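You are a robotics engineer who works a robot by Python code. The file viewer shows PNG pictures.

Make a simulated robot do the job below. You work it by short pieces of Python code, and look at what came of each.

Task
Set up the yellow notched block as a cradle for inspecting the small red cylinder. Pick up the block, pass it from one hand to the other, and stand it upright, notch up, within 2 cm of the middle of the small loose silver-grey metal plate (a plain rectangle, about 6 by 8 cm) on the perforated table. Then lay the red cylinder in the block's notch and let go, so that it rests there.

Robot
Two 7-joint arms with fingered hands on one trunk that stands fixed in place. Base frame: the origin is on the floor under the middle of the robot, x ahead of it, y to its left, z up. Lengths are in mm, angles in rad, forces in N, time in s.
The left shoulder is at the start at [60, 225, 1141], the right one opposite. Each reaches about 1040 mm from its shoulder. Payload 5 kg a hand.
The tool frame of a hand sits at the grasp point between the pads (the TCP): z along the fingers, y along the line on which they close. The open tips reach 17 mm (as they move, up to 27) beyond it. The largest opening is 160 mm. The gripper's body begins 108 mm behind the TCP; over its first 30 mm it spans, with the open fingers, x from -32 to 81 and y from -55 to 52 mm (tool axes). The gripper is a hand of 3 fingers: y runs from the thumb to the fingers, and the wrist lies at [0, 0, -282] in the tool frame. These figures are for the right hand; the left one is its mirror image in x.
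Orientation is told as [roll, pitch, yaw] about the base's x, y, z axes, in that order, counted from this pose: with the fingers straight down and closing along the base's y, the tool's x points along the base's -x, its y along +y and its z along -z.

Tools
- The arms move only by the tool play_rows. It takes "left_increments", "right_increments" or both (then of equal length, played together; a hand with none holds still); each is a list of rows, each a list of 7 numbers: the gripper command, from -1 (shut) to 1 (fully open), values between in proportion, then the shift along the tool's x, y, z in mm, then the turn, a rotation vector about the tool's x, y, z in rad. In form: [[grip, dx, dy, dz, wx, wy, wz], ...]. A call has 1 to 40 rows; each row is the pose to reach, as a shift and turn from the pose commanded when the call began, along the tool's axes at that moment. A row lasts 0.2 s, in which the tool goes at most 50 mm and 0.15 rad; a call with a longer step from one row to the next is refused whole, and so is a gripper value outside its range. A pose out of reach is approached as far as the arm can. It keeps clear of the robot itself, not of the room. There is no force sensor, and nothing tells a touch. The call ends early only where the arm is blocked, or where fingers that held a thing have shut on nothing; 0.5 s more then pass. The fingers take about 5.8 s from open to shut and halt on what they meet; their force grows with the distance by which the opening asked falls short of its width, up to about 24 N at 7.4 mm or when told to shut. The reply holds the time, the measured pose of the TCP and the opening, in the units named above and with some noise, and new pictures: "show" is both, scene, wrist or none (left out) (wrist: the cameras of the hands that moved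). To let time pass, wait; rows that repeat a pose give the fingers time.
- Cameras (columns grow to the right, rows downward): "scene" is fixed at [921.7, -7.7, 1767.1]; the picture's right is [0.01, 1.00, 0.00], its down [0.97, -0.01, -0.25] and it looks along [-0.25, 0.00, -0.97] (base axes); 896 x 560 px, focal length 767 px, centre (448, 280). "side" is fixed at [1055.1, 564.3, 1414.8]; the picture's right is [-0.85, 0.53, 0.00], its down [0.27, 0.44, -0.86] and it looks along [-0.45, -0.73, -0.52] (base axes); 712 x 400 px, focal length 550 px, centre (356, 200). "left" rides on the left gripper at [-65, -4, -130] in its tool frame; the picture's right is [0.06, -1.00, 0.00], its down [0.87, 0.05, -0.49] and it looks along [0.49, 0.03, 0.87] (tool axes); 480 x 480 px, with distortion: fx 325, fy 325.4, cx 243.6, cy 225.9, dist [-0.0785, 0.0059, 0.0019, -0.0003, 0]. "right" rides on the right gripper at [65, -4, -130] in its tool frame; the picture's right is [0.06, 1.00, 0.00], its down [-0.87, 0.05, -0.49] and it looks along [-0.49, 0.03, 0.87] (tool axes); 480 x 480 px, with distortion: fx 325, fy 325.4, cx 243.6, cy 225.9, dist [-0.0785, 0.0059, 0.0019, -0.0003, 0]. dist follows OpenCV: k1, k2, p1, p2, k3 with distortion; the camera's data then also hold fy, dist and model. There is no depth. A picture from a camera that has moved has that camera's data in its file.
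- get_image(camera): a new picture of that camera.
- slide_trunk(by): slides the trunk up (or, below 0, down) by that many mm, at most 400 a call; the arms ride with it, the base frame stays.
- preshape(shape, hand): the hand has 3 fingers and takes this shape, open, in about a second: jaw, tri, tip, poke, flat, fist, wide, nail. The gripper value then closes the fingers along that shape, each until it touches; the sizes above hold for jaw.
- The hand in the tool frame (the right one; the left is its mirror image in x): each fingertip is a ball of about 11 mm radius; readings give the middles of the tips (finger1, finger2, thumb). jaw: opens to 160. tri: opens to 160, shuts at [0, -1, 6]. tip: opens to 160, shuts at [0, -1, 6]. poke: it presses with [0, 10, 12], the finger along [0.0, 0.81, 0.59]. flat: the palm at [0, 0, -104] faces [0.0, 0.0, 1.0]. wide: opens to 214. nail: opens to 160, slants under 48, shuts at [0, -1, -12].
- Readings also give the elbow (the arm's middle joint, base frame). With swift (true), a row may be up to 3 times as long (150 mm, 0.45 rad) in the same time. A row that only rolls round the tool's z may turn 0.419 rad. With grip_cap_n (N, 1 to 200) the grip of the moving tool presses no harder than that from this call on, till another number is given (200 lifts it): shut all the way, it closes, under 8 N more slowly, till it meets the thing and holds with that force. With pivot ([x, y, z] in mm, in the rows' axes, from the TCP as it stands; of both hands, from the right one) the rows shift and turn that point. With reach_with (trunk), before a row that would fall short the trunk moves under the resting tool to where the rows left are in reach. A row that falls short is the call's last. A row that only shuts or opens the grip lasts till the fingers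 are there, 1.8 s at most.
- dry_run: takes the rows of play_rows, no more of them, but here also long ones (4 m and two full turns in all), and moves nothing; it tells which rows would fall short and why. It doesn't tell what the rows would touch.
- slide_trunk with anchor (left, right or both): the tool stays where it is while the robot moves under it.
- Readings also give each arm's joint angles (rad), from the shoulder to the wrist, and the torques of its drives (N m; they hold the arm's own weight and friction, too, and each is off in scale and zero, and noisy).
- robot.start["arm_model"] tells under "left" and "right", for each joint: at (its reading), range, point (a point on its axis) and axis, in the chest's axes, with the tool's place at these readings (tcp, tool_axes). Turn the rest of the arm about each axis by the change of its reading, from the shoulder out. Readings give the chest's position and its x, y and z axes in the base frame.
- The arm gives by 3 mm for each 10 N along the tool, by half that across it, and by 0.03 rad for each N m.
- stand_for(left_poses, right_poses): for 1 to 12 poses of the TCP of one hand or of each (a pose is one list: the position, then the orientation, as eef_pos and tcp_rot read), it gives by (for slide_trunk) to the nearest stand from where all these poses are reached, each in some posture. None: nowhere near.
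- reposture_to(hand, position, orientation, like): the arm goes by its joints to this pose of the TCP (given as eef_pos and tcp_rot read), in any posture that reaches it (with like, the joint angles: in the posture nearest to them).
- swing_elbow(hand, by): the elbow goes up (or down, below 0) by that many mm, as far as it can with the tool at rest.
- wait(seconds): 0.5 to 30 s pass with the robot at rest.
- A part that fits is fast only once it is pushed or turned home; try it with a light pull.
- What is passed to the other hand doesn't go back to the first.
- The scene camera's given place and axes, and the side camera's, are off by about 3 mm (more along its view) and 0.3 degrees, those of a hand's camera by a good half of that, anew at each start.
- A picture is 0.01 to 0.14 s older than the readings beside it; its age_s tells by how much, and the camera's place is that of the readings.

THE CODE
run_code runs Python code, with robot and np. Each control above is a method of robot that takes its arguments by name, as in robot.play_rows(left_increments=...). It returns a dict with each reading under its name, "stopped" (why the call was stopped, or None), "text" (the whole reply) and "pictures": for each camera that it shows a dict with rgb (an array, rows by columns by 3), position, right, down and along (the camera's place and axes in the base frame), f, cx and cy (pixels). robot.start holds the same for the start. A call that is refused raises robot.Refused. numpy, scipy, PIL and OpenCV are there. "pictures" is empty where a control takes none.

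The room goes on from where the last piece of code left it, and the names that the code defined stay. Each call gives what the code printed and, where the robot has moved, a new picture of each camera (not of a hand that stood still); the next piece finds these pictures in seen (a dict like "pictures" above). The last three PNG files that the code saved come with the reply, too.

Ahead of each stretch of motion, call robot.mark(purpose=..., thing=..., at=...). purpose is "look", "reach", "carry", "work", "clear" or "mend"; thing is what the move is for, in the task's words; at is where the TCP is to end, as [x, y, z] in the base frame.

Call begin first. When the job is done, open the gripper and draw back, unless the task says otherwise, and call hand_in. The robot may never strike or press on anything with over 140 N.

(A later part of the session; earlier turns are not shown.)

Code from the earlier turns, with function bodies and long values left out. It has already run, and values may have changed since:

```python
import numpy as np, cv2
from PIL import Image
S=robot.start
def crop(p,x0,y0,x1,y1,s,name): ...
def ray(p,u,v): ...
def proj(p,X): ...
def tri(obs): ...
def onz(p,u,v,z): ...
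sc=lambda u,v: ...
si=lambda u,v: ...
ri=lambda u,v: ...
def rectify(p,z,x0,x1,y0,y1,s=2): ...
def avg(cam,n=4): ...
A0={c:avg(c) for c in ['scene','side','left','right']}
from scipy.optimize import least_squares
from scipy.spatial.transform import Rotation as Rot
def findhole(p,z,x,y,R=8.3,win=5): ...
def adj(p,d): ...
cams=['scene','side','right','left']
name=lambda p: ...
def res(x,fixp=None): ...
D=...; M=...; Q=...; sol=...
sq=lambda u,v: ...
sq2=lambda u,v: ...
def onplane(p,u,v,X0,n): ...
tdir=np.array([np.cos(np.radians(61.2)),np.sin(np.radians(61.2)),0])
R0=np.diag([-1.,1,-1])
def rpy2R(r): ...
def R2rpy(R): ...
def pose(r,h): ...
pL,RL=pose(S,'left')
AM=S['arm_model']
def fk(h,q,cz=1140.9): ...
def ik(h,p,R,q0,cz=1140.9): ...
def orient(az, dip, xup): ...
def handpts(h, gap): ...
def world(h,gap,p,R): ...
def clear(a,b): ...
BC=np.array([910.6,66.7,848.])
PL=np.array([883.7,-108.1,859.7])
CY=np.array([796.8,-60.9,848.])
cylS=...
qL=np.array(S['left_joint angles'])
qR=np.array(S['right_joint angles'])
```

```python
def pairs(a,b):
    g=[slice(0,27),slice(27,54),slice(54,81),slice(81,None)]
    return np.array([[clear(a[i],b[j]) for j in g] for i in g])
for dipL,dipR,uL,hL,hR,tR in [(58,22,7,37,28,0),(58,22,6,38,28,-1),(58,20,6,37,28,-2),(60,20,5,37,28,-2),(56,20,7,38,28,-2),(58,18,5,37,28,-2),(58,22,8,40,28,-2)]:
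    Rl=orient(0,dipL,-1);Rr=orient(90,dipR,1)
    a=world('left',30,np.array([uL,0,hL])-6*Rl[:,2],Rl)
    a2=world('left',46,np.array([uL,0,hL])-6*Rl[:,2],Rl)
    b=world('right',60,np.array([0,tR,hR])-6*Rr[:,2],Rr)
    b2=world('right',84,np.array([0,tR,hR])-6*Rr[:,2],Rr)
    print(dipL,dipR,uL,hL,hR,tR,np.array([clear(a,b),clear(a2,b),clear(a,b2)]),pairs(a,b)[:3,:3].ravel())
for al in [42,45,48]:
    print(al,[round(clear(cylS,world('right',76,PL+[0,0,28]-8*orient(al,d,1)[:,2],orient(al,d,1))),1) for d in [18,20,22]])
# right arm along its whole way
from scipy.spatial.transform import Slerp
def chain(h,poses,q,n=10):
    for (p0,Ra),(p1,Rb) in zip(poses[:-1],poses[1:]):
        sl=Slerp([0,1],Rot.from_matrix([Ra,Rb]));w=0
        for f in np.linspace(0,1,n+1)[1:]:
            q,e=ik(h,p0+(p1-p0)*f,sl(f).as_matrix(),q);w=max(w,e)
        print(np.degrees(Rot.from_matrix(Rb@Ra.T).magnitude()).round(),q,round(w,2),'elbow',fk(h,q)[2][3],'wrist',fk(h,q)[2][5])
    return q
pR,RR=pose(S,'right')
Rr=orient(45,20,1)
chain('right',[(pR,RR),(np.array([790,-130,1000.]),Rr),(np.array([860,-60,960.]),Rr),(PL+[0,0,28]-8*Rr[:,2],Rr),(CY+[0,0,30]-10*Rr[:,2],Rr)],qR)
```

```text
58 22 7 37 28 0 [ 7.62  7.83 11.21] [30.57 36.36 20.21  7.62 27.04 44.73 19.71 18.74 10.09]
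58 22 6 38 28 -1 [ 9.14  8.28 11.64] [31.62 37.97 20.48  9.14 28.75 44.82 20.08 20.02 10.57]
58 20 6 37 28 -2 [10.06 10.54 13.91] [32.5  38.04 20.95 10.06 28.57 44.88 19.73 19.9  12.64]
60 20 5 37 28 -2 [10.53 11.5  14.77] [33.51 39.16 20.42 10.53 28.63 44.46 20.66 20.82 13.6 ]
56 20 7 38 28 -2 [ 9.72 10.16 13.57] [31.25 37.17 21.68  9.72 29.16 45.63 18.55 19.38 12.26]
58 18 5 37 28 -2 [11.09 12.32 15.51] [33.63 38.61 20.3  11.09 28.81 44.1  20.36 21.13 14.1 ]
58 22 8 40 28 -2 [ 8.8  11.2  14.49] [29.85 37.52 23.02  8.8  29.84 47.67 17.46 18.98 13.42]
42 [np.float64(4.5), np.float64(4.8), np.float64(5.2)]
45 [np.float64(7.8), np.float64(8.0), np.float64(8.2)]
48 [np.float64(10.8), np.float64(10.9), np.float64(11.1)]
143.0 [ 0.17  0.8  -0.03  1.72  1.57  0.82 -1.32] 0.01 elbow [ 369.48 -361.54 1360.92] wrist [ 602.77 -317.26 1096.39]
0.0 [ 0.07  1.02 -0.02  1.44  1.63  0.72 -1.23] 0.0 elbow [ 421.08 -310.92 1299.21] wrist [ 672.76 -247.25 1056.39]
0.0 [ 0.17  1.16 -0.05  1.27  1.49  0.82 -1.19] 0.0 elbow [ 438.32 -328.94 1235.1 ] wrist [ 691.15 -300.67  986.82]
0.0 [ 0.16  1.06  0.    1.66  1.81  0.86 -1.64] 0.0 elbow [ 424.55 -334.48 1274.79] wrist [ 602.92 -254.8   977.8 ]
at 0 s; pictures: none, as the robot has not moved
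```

```python
from scipy.special import comb
CMD={'left':(np.array([647.2,245.3,1138.5]),R0.copy()),'right':(np.array([618.2,-264.0,1126.8]),R0.copy())}
def g(gap):return float(np.clip(gap/80-1,-1,1))
def ease(n,a=0.3):
    t=np.linspace(0,1,2001);v=np.minimum(1,np.minimum(t,1-t)/a);v=v*v*(3-2*v)
    s=np.cumsum(v);s=(s-s[0])/(s[-1]-s[0]);return np.interp(np.arange(1,n+1)/n,t,s)
def bez(c,s):
    c=np.array(c,float);m=len(c)-1
    return sum(comb(m,k)*s**k*(1-s)**(m-k)*c[k] for k in range(m+1))
def path(h,p,R,n,via=(),a=0.3,start=None):
    p0,Ra=start or CMD[h];rv=Rot.from_matrix(Ra.T@R).as_rotvec()
    return [(bez([p0,*via,p],s),Ra@Rot.from_rotvec(rv*s).as_matrix()) for s in ease(n,a)]
def rows(h,ps,gap):
    p0,Ra=CMD[h];gs=np.broadcast_to(gap,len(ps))
    return [[g(gp),*map(float,Ra.T@(p-p0)),*map(float,Rot.from_matrix(Ra.T@R).as_rotvec())] for (p,R),gp in zip(ps,gs)]
def play(left=None,right=None,dry=False,**kw):
    global last
    a={h+'_increments':rows(h,*v) for h,v in [('left',left),('right',right)] if v}
    if dry:
        print(robot.dry_run(**a)['text']);return
    last=r=robot.play_rows(**a,**kw)
    print('stopped',r['stopped'],'t',r['time_s'],'chest',r['chest position'])
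    for h,v in [('left',left),('right',right)]:
        if v:
            p,R=pose(r,h);pc,Rc=v[0][-1]
            CMD[h]=(pc,Rc) if not r['stopped'] else (p,R)
            print(h,p,'err',p-pc,np.degrees(Rot.from_matrix(R@Rc.T).as_rotvec()),'gap',r[h+'_finger_gap'],r[h+'_fingertips'],r[h+'_joint angles'],r[h+'_joint torques'])
    if r['stopped']:print(r['text'])
    return r
AZB=-28.8;DL=57
RLg=orient(AZB,DL,-1);u=orient(AZB,0,1)[:,2]
pLg=BC+6*u+[0,0,37.5]-6*RLg[:,2]
pLpre=pLg-65*RLg[:,2]
AL=45
BH=np.array([875.,10,925])
RLh=orient(AL-90,DL,-1);uh=orient(AL-90,0,1)[:,2];th=orient(AL,0,1)[:,2]
pLh=BH+6*uh+[0,0,37.5]-6*RLh[:,2]
RRh=orient(AL,20,1);pRh=BH-2*th+[0,0,28]-6*RRh[:,2]
pRpre=pRh-170*th+[0,0,35]
Lp=path('left',pLpre,RLg,23,via=[pLpre-90*RLg[:,2]],a=.4)
Rp=path('right',pRpre,RRh,23,a=.22)
print(pLg,pLpre,pRpre,pRh)
print(min(clear(world('left',100,*a),world('right',120,*b)) for a,b in zip(Lp,Rp)))
print([round(clear(world('left',30,pLh,RLh),world('right',86,pRh-d*th,RRh)),1) for d in range(0,120,15)])
play(left=(Lp,60),right=(Rp,88),dry=True)
play(left=([(pLpre,RLg),(pLg,RLg),(pLh,RLh)],60),right=([(pRpre,RRh),(pRpre,RRh),(pRh,RRh)],88),dry=True)
```

```text
[912.99  65.38 890.53] [881.97  82.44 945.05] [ 749.39 -115.61  990.05] [869.6    4.6  955.05]
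126.32871135103684
[np.float64(13.5), np.float64(22.0), np.float64(25.0), np.float64(27.4), np.float64(32.0), np.float64(37.3), np.float64(43.7), np.float64(51.9)]
every row is in reach
left fingertips at the last pose, as now bent (base frame): [[940.0, 154.0, 948.0], [918.0, 167.0, 932.0], [841.0, 0.0, 941.0]]
right fingertips at the last pose, as now bent (base frame): [[821.0, -171.0, 1002.0], [814.0, -178.0, 973.0], [688.0, -47.0, 988.0]]
every row is in reach
left fingertips at the last pose, as now bent (base frame): [[953.0, 61.0, 970.0], [935.0, 79.0, 954.0], [814.0, -59.0, 963.0]]
right fingertips at the last pose, as now bent (base frame): [[942.0, -51.0, 967.0], [934.0, -58.0, 938.0], [808.0, 73.0, 953.0]]
at 0 s; pictures: scene, side
```

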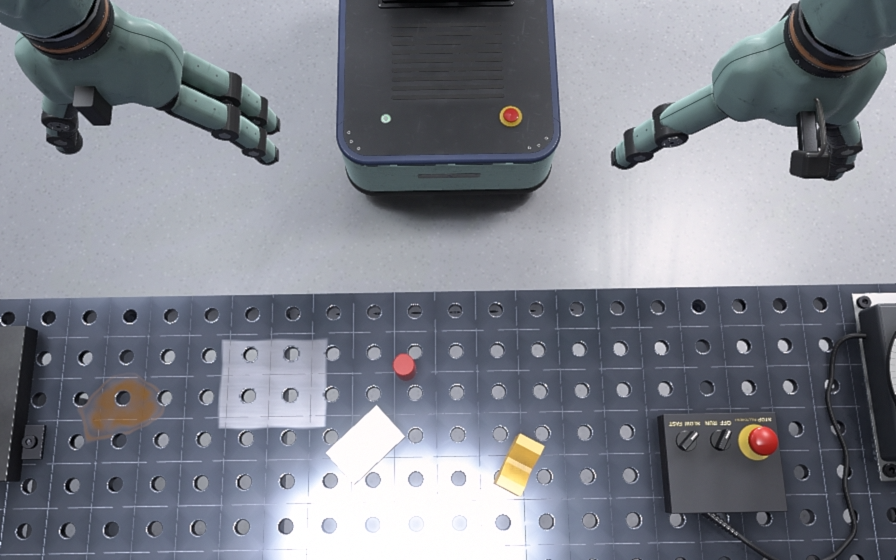

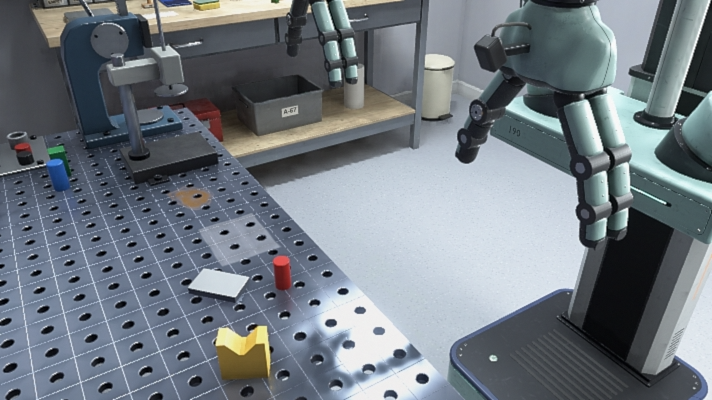

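```python
robot.mark(purpose='reach',thing='yellow notched block',at=list(map(float,pLg)))
r=play(left=(Lp,56),right=(Rp,86))
```

```text
stopped None t 5.1 chest [-0.5, -0.1, 1140.7]
left [884.6  82.1 943.7] err [ 2.63 -0.34 -1.35] [0.07 0.22 0.12] gap 55.0 [[-14.6, 38.5, 6.0], [15.3, 39.0, 6.2], [-0.1, -40.1, 5.6]] [-0.03, 1.072, 0.183, 1.042, -0.623, 0.675, 1.206] [-10.66, -28.36, 5.36, -8.56, 0.19, -0.8, 0.16]
right [ 748.3 -117.   989.2] err [-1.09 -1.39 -0.85] [-0.13 -0.07  0.15] gap 85.7 [[14.6, 52.4, 6.8], [-14.5, 52.7, 6.4], [-0.2, -54.8, 4.6]] [0.248, 0.759, 0.086, 1.878, 1.698, 0.782, -1.517] [-7.11, -23.78, 5.99, -5.43, 0.55, 1.82, 0.0]
at 5 s; pictures: scene, right, left, side
```

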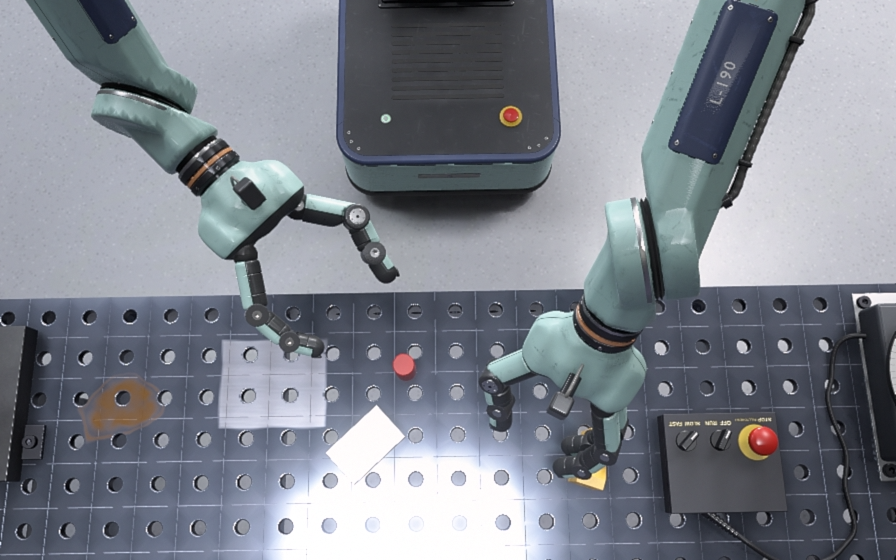

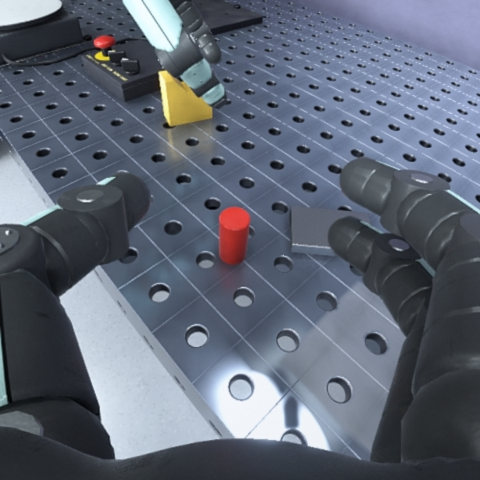

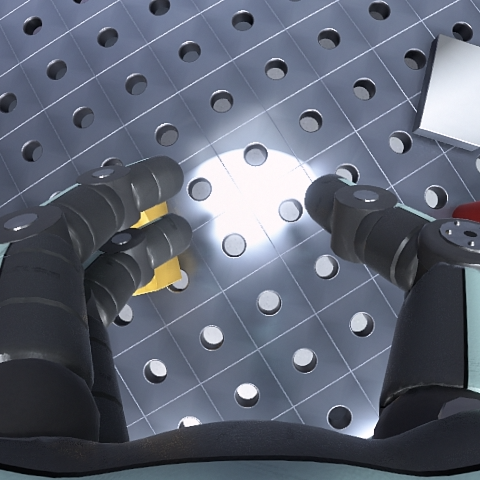

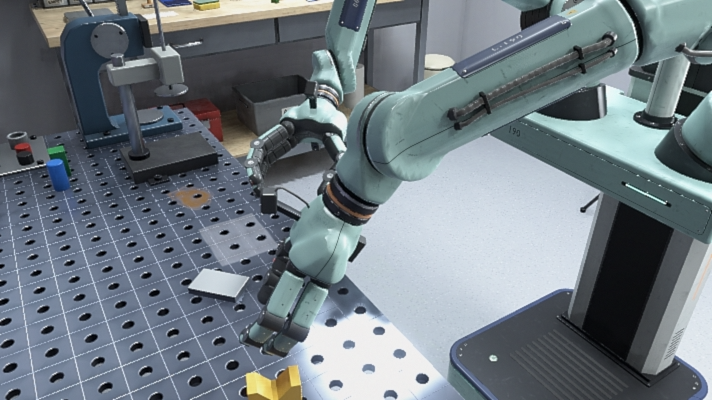

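```python
A1={c:avg(c) for c in cams}
crop(A1['side'],225,340,325,400,9,'a.png')
crop(A1['scene'],540,420,640,510,8,'b.png')
crop(A1['right'],140,50,240,140,8,'c.png')
```

```text
at 5 s; pictures: a.png, b.png, c.png
```

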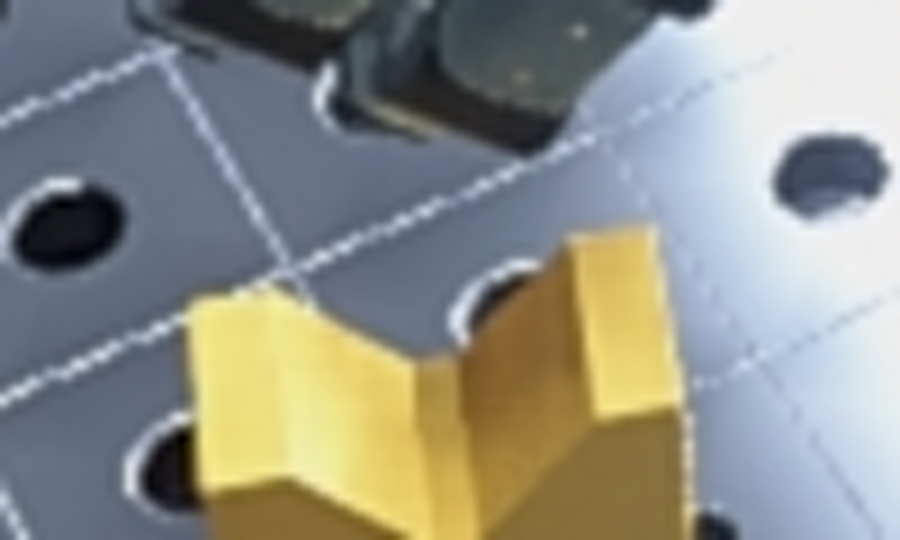

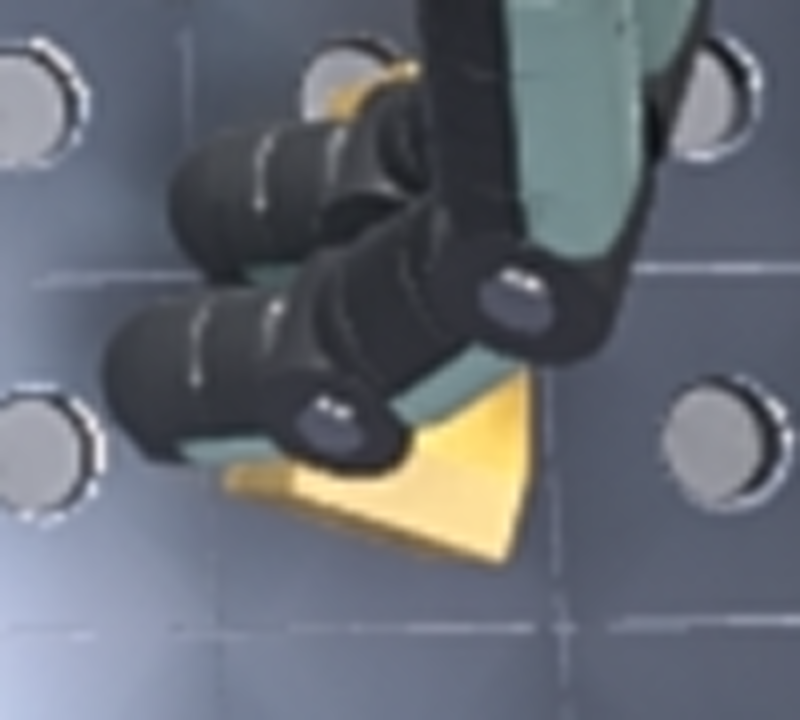

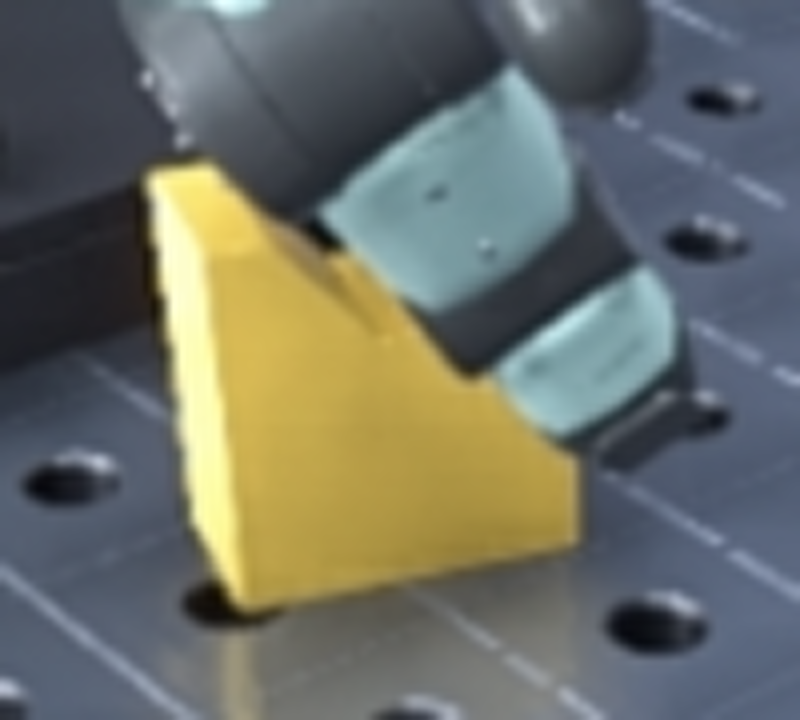

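```python
crop(A1['left'],110,185,220,315,7,'d.png')
crop(A1['scene'],310,330,570,520,4,'e.png')
```

```text
at 5 s; pictures: d.png, e.png
```

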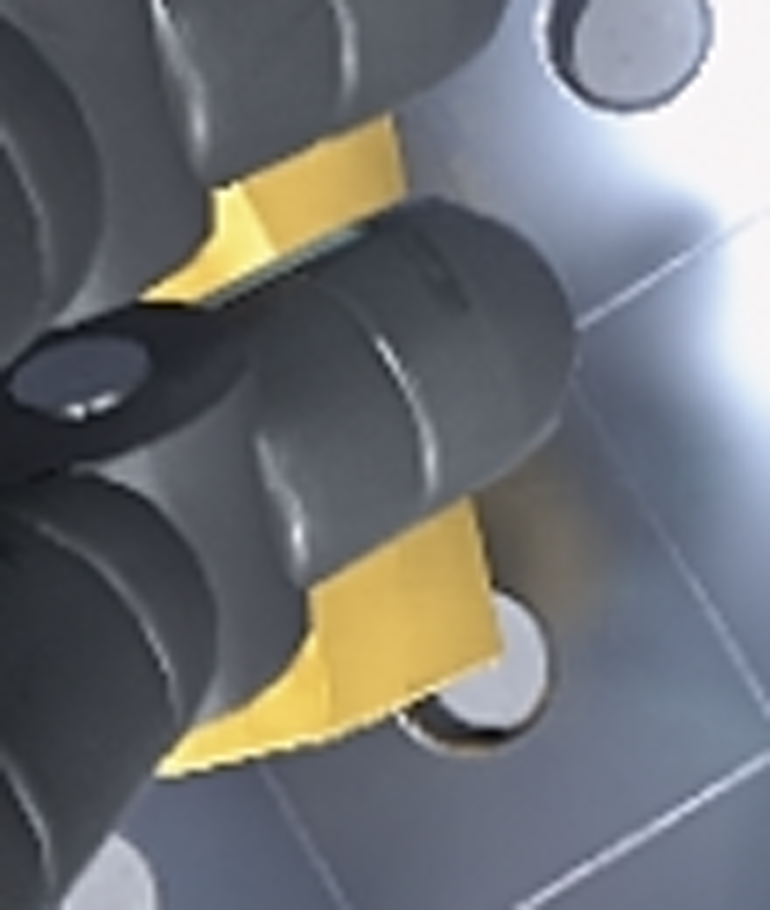

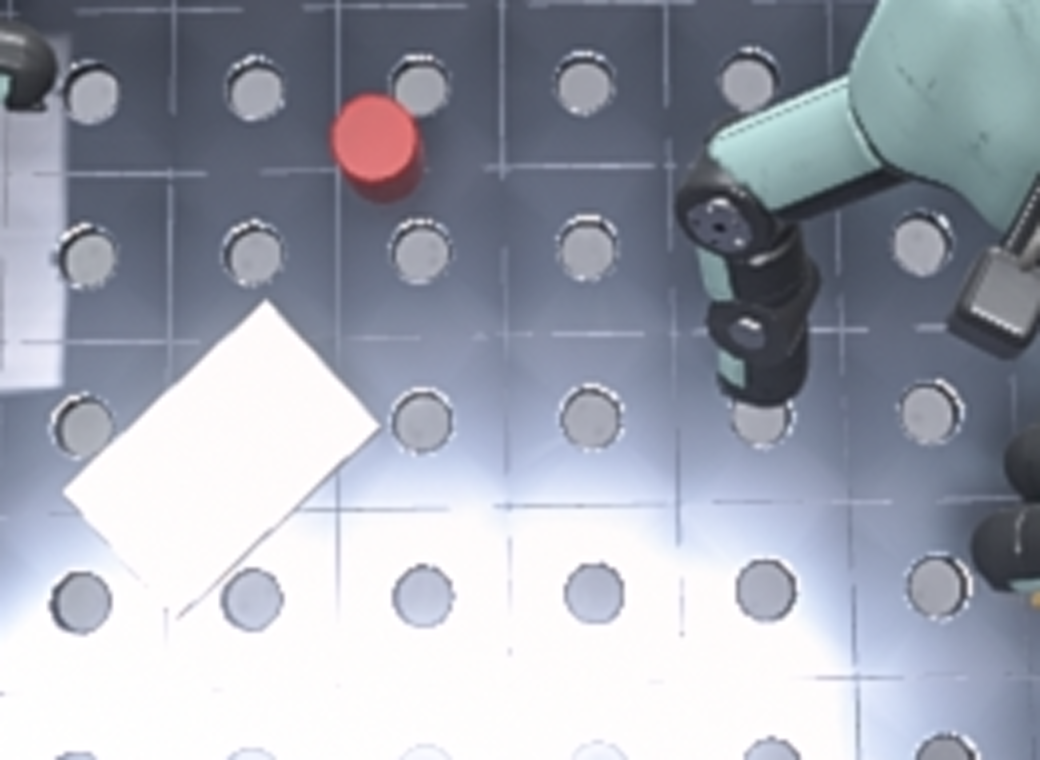

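```python
def camR(p):return np.stack([p['right'],p['down'],p['along']],1)
def cor(p,c):
    T=camR(p)@camR(A0[c]).T
    return adj(p,np.r_[T@D[c][:3],T@D[c][3:]])
Q1={c:cor(A1[c],c) for c in cams}
top=np.array([onz(Q1['side'],225+a/9,340+b/9,909.4) for a,b in [(654,225),(683,404),(205,494),(187,300)]])
print(top,top.mean(0))
d=(top[2]-top[1])+(top[3]-top[0]);print(np.degrees(np.arctan2(d[1],d[0])))
print('scene top',onz(Q1['scene'],540+508/8,420+562/8,909.4),onz(Q1['scene'],540+292/8,420+497/8,909.4))
print('right bottom',onz(Q1['right'],140+244/8,50+614/8,848),onz(Q1['right'],140+579/8,50+542/8,848))
print('right top',onz(Q1['right'],140+208/8,50+257/8,909.4),onz(Q1['right'],140+145/8,50+174/8,909.4))
print('left bottom',onz(Q1['left'],110+504/7,185+653/7,848),onz(Q1['left'],110+390/7,185+118/7,848))
print('plate',onz(Q1['left'],415.5,131,860),onz(Q1['left'],440,35,860))
pl,Rl=pose(last,'left');pr,Rr=pose(last,'right')
for nm,(u_,v_),x in [('thumb mid',(356,215),14.5),('thumb dist',(374,253),12),('fing mid',(253,316),27),('fing dist',(288,343),27)]:
    print(nm,Rr.T@(onplane(Q1['scene'],u_,v_,pr+x*Rr[:,0],Rr[:,0])-pr))
for nm,(u_,v_),x in [('thumb mid',(310+718/4,330+226/4),-14.5),('thumb dist',(310+748/4,330+331/4),-12),('fing mid',(540+516/8,420+300/8),-27),('fing dist',(540+332/8,420+428/8),-27)]:
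    print(nm,Rl.T@(onplane(Q1['scene'],u_,v_,pl+x*Rl[:,0],Rl[:,0])-pl))
```

```text
[[872.57 145.98 909.4 ]
 [882.6  173.98 909.4 ]
 [939.12 155.1  909.4 ]
 [929.36 125.36 909.4 ]] [905.91 150.1  909.4 ]
-19.223442860160603
scene top [939.02 155.67 909.4 ] [930.   126.93 909.4 ]
right bottom [875.63 149.45 848.  ] [933.59 131.67 848.  ]
right top [877.15 150.32 909.4 ] [885.66 180.51 909.4 ]
left bottom [874.01 146.67 848.  ] [930.02 127.69 848.  ]
plate [875.63 -57.33 860.  ] [ 928.57 -119.36  860.  ]
thumb mid [ 14.5  -73.08 -61.15]
thumb dist [ 12.   -59.57 -20.01]
fing mid [ 27.    72.1  -59.55]
fing dist [ 27.    66.95 -16.65]
thumb mid [-14.5  -68.77 -56.94]
thumb dist [-12.   -49.87 -22.34]
fing mid [-27.    61.41 -57.16]
fing dist [-27.    52.81 -17.93]
at 5 s; pictures: none, as the robot has not moved
```

```python
def blockclear(sp,B,az):
    # least distance of spheres to the block (bottom middle B, width along azimuth az)
    u=orient(az,0,1)[:,2];t=np.cross([0,0,1],u)
    d=sp[:,:3]-B;a=np.abs(d@u);b=np.abs(d@t);c=d[:,2]
    poly=np.array([[0,0],[30,0],[30,61.3],[18.9,61.3],[3.1,43.4],[0,43.4]])
    q=np.c_[a,c];best=np.full(len(q),1e9)
    for p0,p1 in zip(poly[:-1],poly[1:]):
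        e=p1-p0;f=np.clip((q-p0)@e/(e@e),0,1);best=np.minimum(best,np.linalg.norm(q-p0-f[:,None]*e,axis=1))
    ins=(a<30)&(c>0)&(c<np.interp(a,[3.1,18.9],[43.4,61.3]));best[ins]=0
    return (np.hypot(best,np.maximum(b-15,0))-sp[:,3]).min()
def resync(h,k=1.0):
    p,R=pose(last,h);pc,Rc=CMD[h];CMD[h]=(pc+k*(p-pc),Rc)
resync('left',.7);resync('right',.7)
BC=np.array([906.7,151.2,848.]);AZB=-19.0
RLg=orient(AZB,DL,-1);u=orient(AZB,0,1)[:,2]
pLg=BC+6*u+[0,0,37.5]-6*RLg[:,2]
Lp=path('left',pLg,RLg,13,via=[pLg-85*RLg[:,2]-10*RLg[:,1],pLg-80*RLg[:,2]+3*RLg[:,1],pLg-50*RLg[:,2]],a=.4)
print(pLg,[round(blockclear(world('left',55,*a),BC,AZB),1) for a in Lp])
print(np.array([a[0] for a in Lp]))
play(left=(Lp,56),dry=True)
```

```text
[909.28 150.31 890.53] [np.float64(21.2), np.float64(17.5), np.float64(16.1), np.float64(19.3), np.float64(20.9), np.float64(21.7), np.float64(19.0), np.float64(14.2), np.float64(12.9), np.float64(12.7), np.float64(12.4), np.float64(12.5), np.float64(12.5)]
[[883.44  83.47 944.41]
 [881.32  90.93 946.16]
 [877.29 106.15 949.48]
 [873.12 125.38 952.79]
 [871.2  142.36 953.6 ]
 [872.59 153.03 950.43]
 [876.94 157.86 943.22]
 [883.82 158.4  932.12]
 [892.37 156.26 918.19]
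 [900.48 153.44 904.93]
 [906.2  151.39 895.55]
 [908.85 150.46 891.24]
 [909.28 150.31 890.53]]
every row is in reach
left fingertips at the last pose, as now bent (base frame): [[935.0, 181.0, 894.0], [912.0, 189.0, 878.0], [898.0, 112.0, 887.0]]
at 5 s; pictures: scene, side
```

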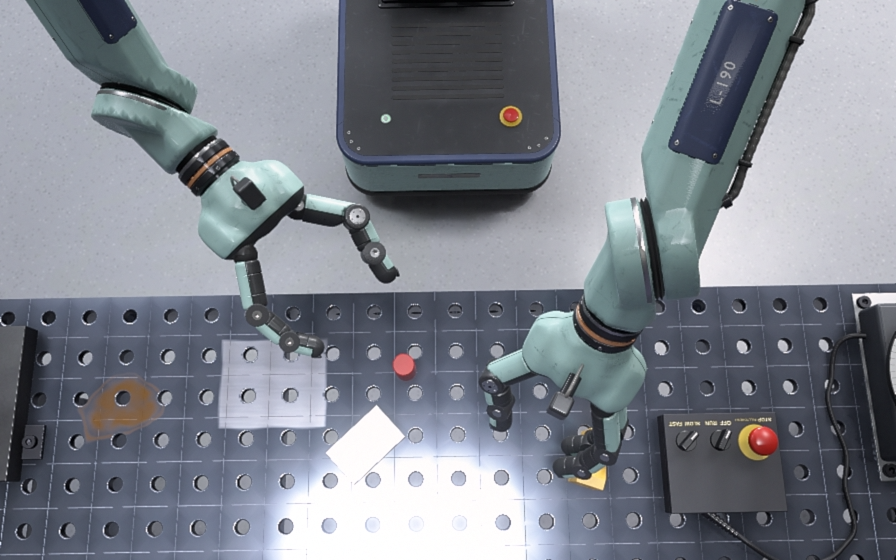

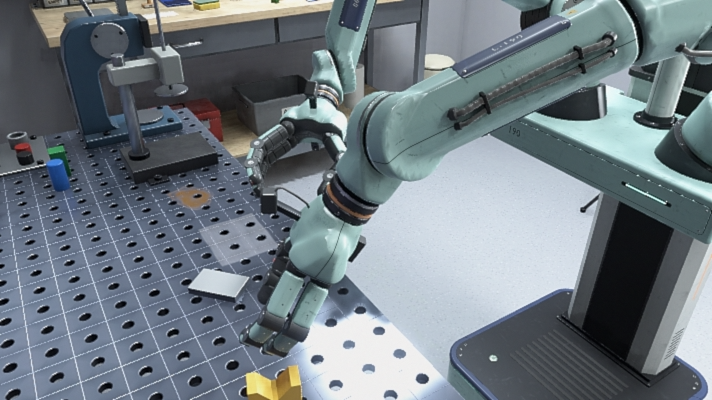

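```python
robot.mark(purpose='reach',thing='yellow notched block',at=list(map(float,pLg)))
r=play(left=(Lp,[56]*10+[46]*3))
prof=np.array([[-30,0],[30,0],[30,61.3],[18.9,61.3],[3.1,43.4],[-3.1,43.4],[-18.9,61.3],[-30,61.3]])
def Raz(az):return Rot.from_euler('z',az,degrees=True).as_matrix()
def blockedges(B,Rb):
    f=[B+Rb@[a,-15,c] for a,c in prof];k=[B+Rb@[a,15,c] for a,c in prof]
    return [(f[i],f[i-1]) for i in range(8)]+[(k[i],k[i-1]) for i in range(8)]+list(zip(f,k))
def overlay(p,edges,name,m=25,size=800):
    uv=proj(p,np.array(edges).reshape(-1,3));Hh,W=p['rgb'].shape[:2]
    x0,y0=np.maximum(uv.min(0)-m,0).astype(int);x1,y1=np.minimum(uv.max(0)+m,[W,Hh]).astype(int)
    s=max(1,int(size/max(x1-x0,y1-y0)))
    im=cv2.resize(p['rgb'][y0:y1,x0:x1],None,fx=s,fy=s,interpolation=cv2.INTER_CUBIC)
    for a,b in edges:
        q=(proj(p,np.linspace(a,b,6))-[x0,y0])*s-.5
        cv2.polylines(im,[(q*16).astype(np.int32)],False,(0,255,255),1,cv2.LINE_AA,4)
    Image.fromarray(im).save(name);print(name,x0,y0,s)
Q1={c:cor(avg(c,2),c) for c in cams}
for c in ['left','right','side']:overlay(Q1[c],blockedges(BC,Raz(AZB)),c+'_o.png')
```

```text
stopped None t 8.2 chest [-0.5, -0.1, 1140.7]
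left [908.  150.8 891.1] err [-1.28  0.49  0.57] [-0.06 -0.04 -0.17] gap 45.4 [[-14.9, 32.7, 6.8], [14.8, 31.9, 5.7], [0.2, -35.2, 5.4]] [0.03, 1.147, 0.12, 0.979, -0.618, 0.592, 1.328] [-10.79, -28.85, 5.07, -9.14, 0.06, -0.86, 0.09]
left_o.png 181 104 3
right_o.png 133 42 7
side_o.png 220 340 7
at 8 s; pictures: scene, left, side, left_o.png, right_o.png, side_o.png
```

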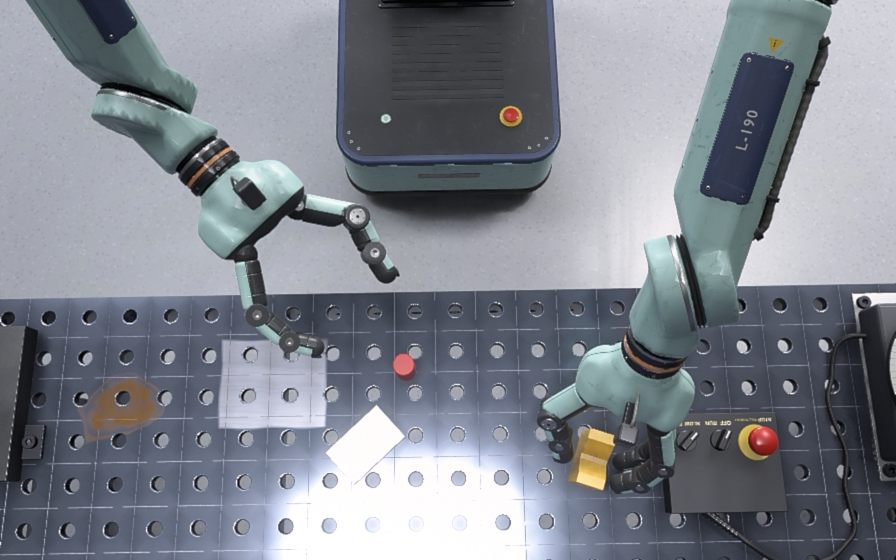

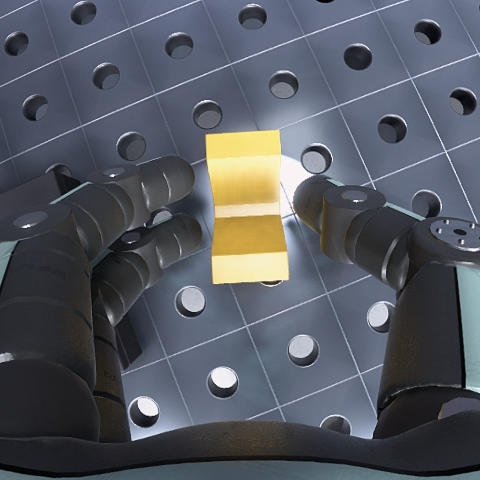

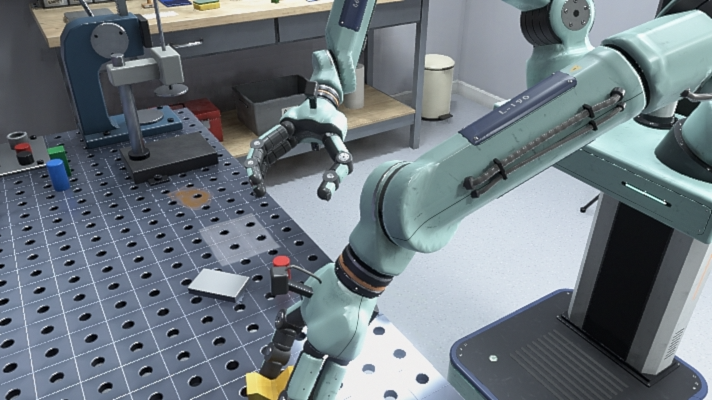

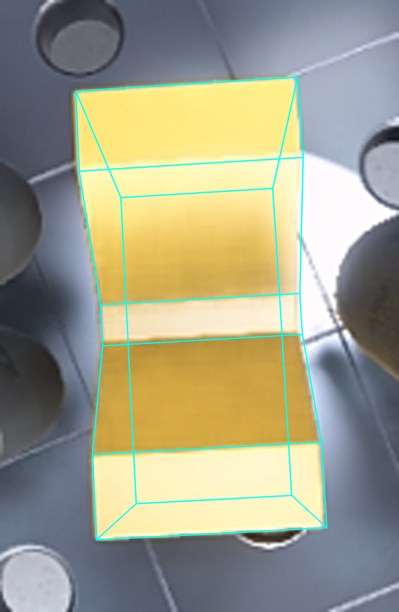

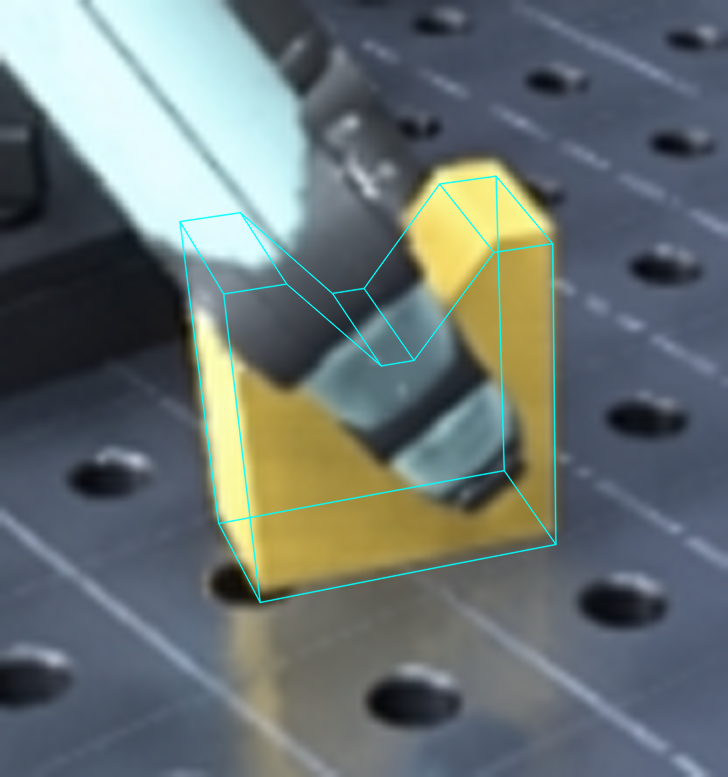

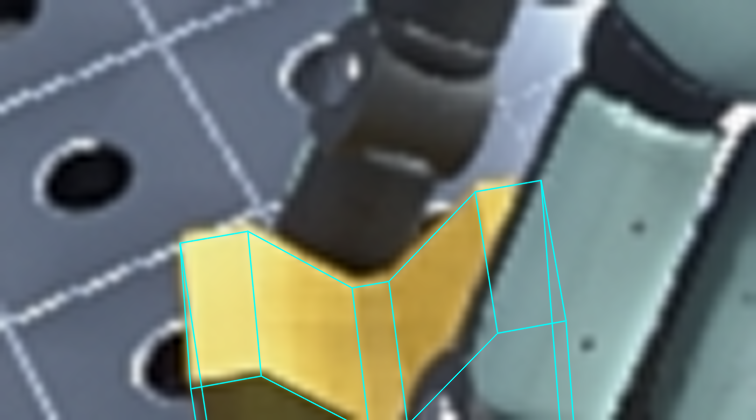

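```python
r=play(left=([CMD['left']],0))
Q1={c:cor(avg(c,2),c) for c in ['left','right']}
for c in ['left','right']:overlay(Q1[c],blockedges(BC,Raz(AZB)),c+'_o.png')
```

```text
stopped None t 9.8 chest [-0.5, -0.1, 1140.7]
left [908.2 150.6 890.9] err [-1.08  0.29  0.37] [-0.06 -0.04 -0.17] gap 26.1 [[-16.1, 24.2, 5.3], [14.9, 23.8, 5.8], [-0.3, -22.5, 3.7]] [0.03, 1.148, 0.12, 0.977, -0.618, 0.593, 1.328] [-10.97, -28.99, 4.52, -9.41, 0.14, -0.9, 0.13]
left_o.png 180 105 3
right_o.png 133 42 7
at 10 s; pictures: scene, left, side, left_o.png, right_o.png
```

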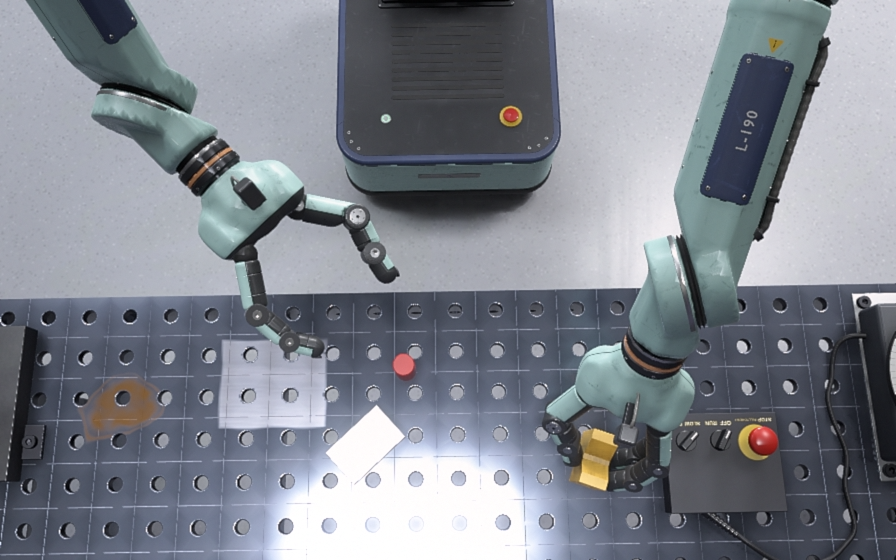

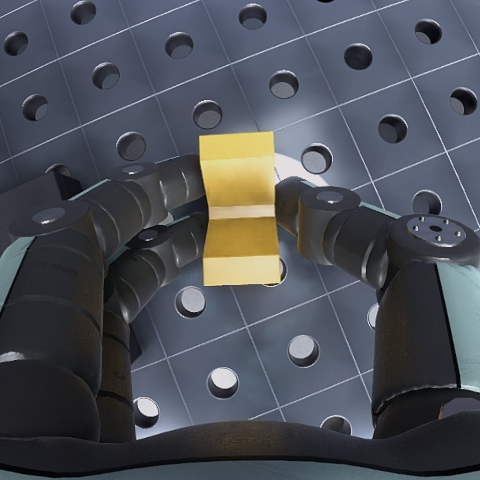

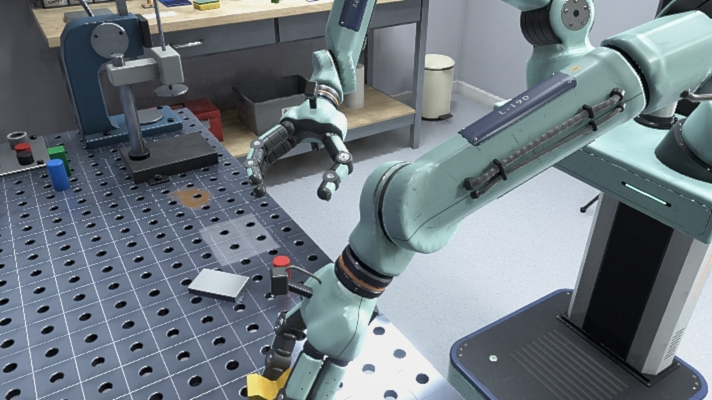

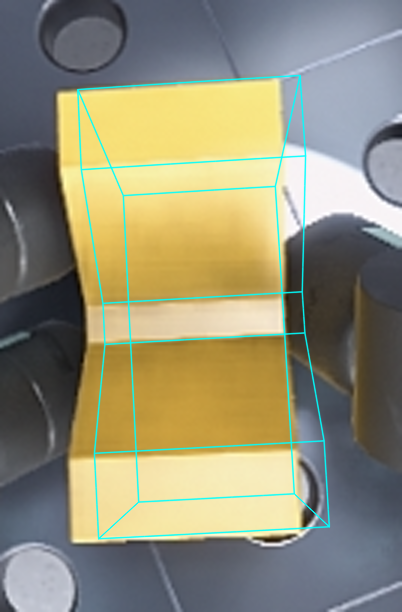

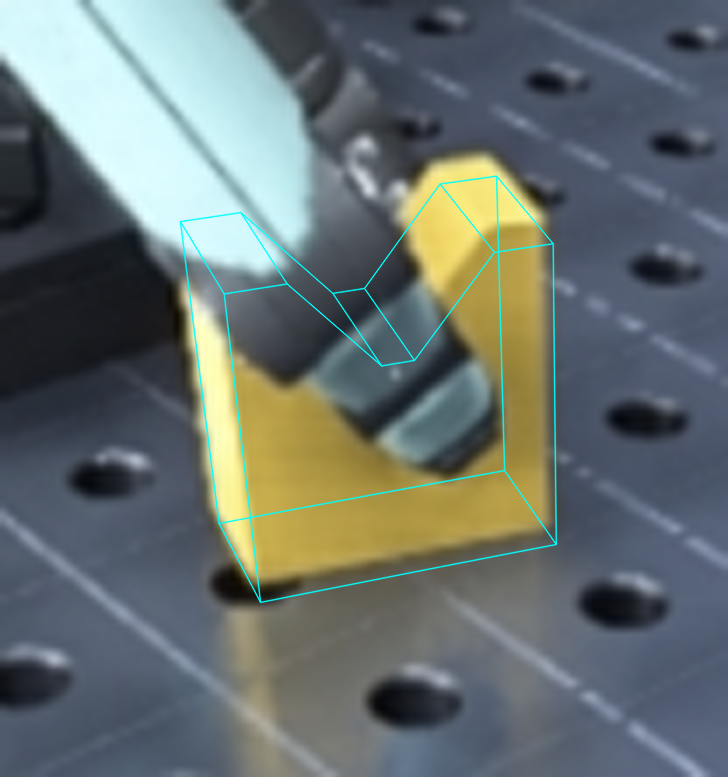

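```python
robot.mark(purpose='carry',thing='yellow notched block',at=list(map(float,pLh)))
Lp=path('left',pLh,RLh,12,via=[pLg+[-5,0,70]],a=.45)
r=play(left=(Lp,0))
Q1={c:cor(avg(c,3),c) for c in cams}
for c in ['left','right','scene']:overlay(Q1[c],blockedges(BH+2*th,Raz(AL-90)),c+'_o.png',m=40)
```

```text
stopped None t 12.6 chest [-0.6, -0.4, 1142.3]
left [875.3   9.1 968.1] err [-1.63  1.03  0.57] [ 0.13  0.19 -0.24] gap 26.1 [[-16.1, 24.2, 5.3], [14.9, 23.8, 5.8], [-0.3, -22.5, 3.7]] [-0.031, 1.159, 0.365, 0.864, -0.681, 0.902, 0.848] [-10.77, -29.89, 6.84, -8.87, 0.52, -0.62, 0.14]
left_o.png 162 93 3
right_o.png 172 5 4
scene_o.png 399 357 5
at 13 s; pictures: scene, left, side, left_o.png, right_o.png, scene_o.png
```

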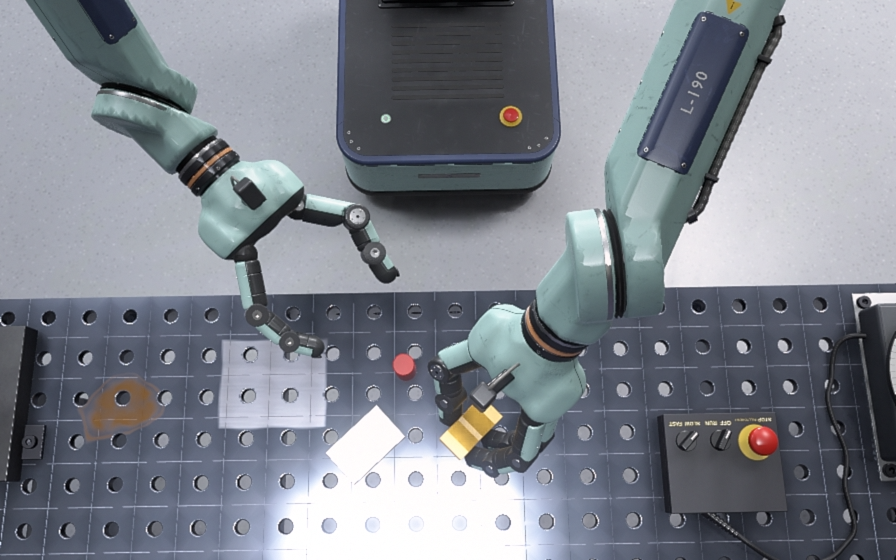

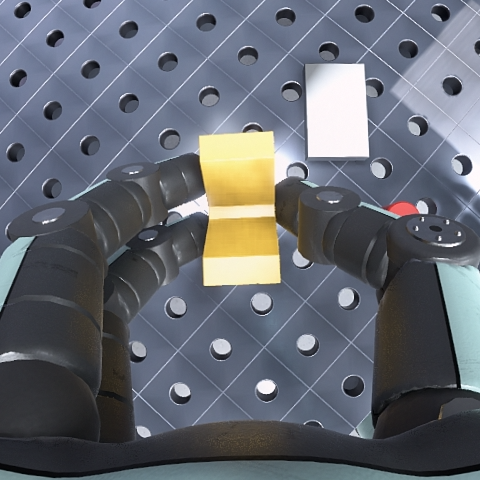

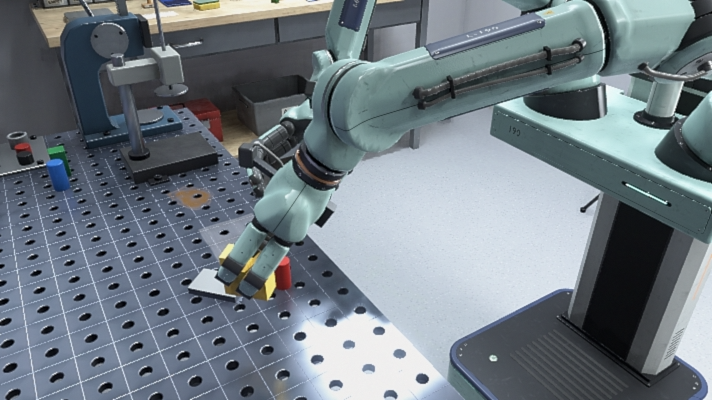

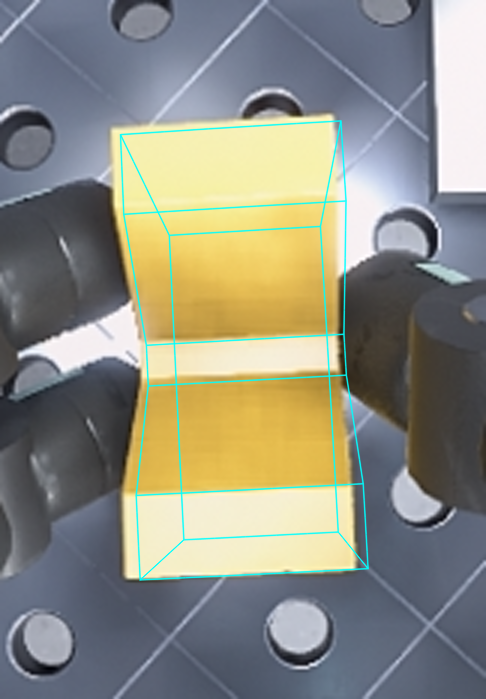

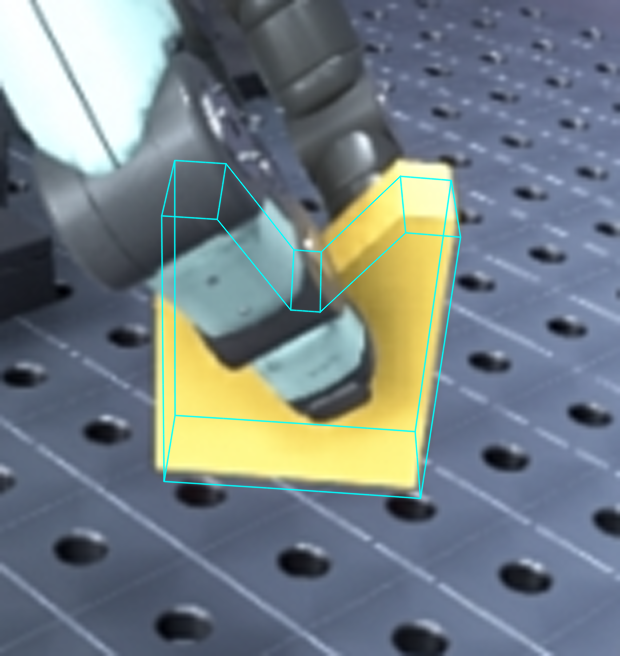

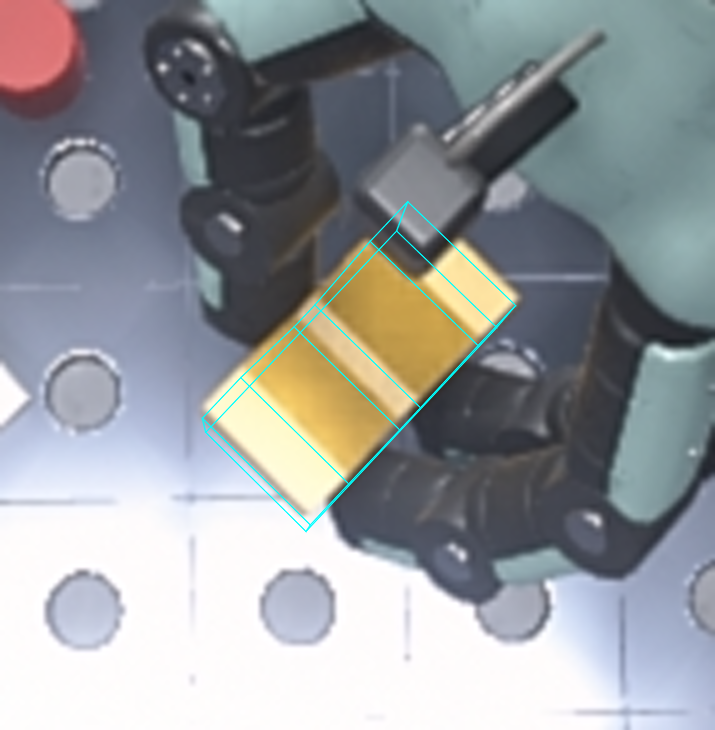

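```python
def fitblock(obs,B,Rb,w=30):
    def f(x):
        R=Rot.from_rotvec(x[3:]).as_matrix()@Rb
        return np.r_[np.concatenate([proj(p,B+x[:3]+R@np.array(X,float))[0]-[u,v] for p,u,v,X in obs]),x[3:]*w]
    s=least_squares(f,np.zeros(6),x_scale=[1,1,1,.01,.01,.01])
    R=Rot.from_rotvec(s.x[3:]).as_matrix()@Rb
    print('B',B+s.x[:3],'mid',B+s.x[:3]+28*R[:,2],'rpy',Rot.from_matrix(R).as_euler('xyz',degrees=True),'rms',np.sqrt(np.mean(s.fun**2)).round(2))
    return B+s.x[:3],R
oL=[(Q1['left'],162+a/3,93+b/3,X) for a,b,X in [(111,128,(30,15,61.3)),(333,115,(30,-15,61.3)),(125,579,(-30,15,61.3)),(357,570,(-30,-15,61.3))]]
oR=[(Q1['right'],172+a/4,5+b/4,X) for a,b,X in [(155,469,(-30,-15,0)),(417,488,(30,-15,0)),(449,163,(30,15,61.3)),(458,220,(30,-15,61.3))]]
oS=[(Q1['scene'],399+a/5,357+b/5,X) for a,b,X in [(201,410,(30,-15,61.3)),(311,521,(30,15,61.3)),(521,297,(-30,15,61.3))]]
Bh,Rbh=fitblock(oL+oR+oS,BH,Raz(-45))
fitblock(oR,BH,Raz(-45),w=200)
print(pose(last,'right')[0],CMD['right'][0])
def handpts(h,gap):
    yt=gap/2+11
    mid=np.array([np.interp(gap,[0,26,55,86,160],[54,61,67,73,72]),np.interp(gap,[0,55,86,160],[-50,-57,-59,-54])])
    dis=np.array([yt+np.interp(gap,[0,55,86,160],[15,12,10,-4]),-17])
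    ch=[np.array([38,-104.]),mid,dis,np.array([yt,6.])];rr=[14,15,13.5,11];out=[]
    for x,s in [(15,1),(-15,1),(0,-1)]:
        for k in range(3):
            for f in np.linspace(0,1,9):
                c=ch[k]*(1-f)+ch[k+1]*f;out.append([x,s*c[0],c[1],rr[k]*(1-f)+rr[k+1]*f+(1.5 if s<0 and k<2 else 0)])
    for y in [-25,0,25]:
        for z in [-130,-150]:out.append([0,y,z,36])
    for z in [-190,-220,-250,-282]:out.append([0,0,z,52])
    out.append([65 if h=='right' else -65,-4,-130,24])
    return np.array(out)
resync('right',.6)
RRh=Rbh@orient(90,20,1);pRh=Bh+Rbh@[0,-1,27.5]-5*RRh[:,2]
Rp=path('right',pRh,RRh,13,via=[pRh-70*th+[0,0,-3]],a=.45)
Lw=world('left',26,*pose(last,'left'))
print(pRh,np.array([clear(Lw,world('right',84,*a)) for a in Rp]),clear(Lw,world('right',56,pRh,RRh)))
print(np.array([clear(cylS,world('right',84,*a)) for a in Rp]).min(),np.array([blockclear(world('right',84,*a),Bh,-45) for a in Rp]).min())
```

```text
B [876.18  12.36 928.04] mid [876.65  12.3  956.03] rpy [ -0.6    0.75 -45.53] rms 0.99
B [873.12  10.32 929.78] mid [873.13  10.3  957.78] rpy [  0.01   0.05 -45.02] rms 0.15
[ 748.6 -116.9  988.9] [ 748.63 -116.58  989.46]
[872.61   8.31 957.3 ] [89.43 85.1  75.37 60.86 44.98 33.24 26.57 25.25 24.18 15.8  10.74  8.71  8.4 ] 5.192607491345566
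60.01364094317185 11.63232308791148
at 13 s; pictures: none, as the robot has not moved
```

```python
pRh=pRh+[-.5,-.3,0.6]
Rp=path('right',pRh,RRh,12,via=[pRh-70*th+[0,0,-3]],a=.45)
robot.mark(purpose='reach',thing='yellow notched block (passed from the left hand to the right)',at=list(map(float,pRh)))
r=play(right=(Rp,[86]*9+[76]*3))
Q1={c:cor(avg(c,3),c) for c in cams}
for c in ['right','scene']:overlay(Q1[c],blockedges(Bh,Rbh),c+'_o.png',m=70)
crop(Q1['left'],60,100,480,400,2,'a.png')
```

```text
stopped None t 15.2 chest [-0.8, -0.4, 1142.3]
right [872.6   9.6 959.7] err [0.49 1.59 1.8 ] [ 0.14 -0.25  0.02] gap 76.4 [[15.3, 49.2, 6.0], [-14.6, 49.0, 5.9], [0.2, -50.0, 4.2]] [0.033, 1.086, 0.098, 1.377, 1.751, 0.562, -1.248] [-9.09, -29.78, 5.78, -7.18, 0.59, 1.68, 0.13]
right_o.png 95 53 2
scene_o.png 370 327 3
at 15 s; pictures: scene, right, side, right_o.png, scene_o.png, a.png
```

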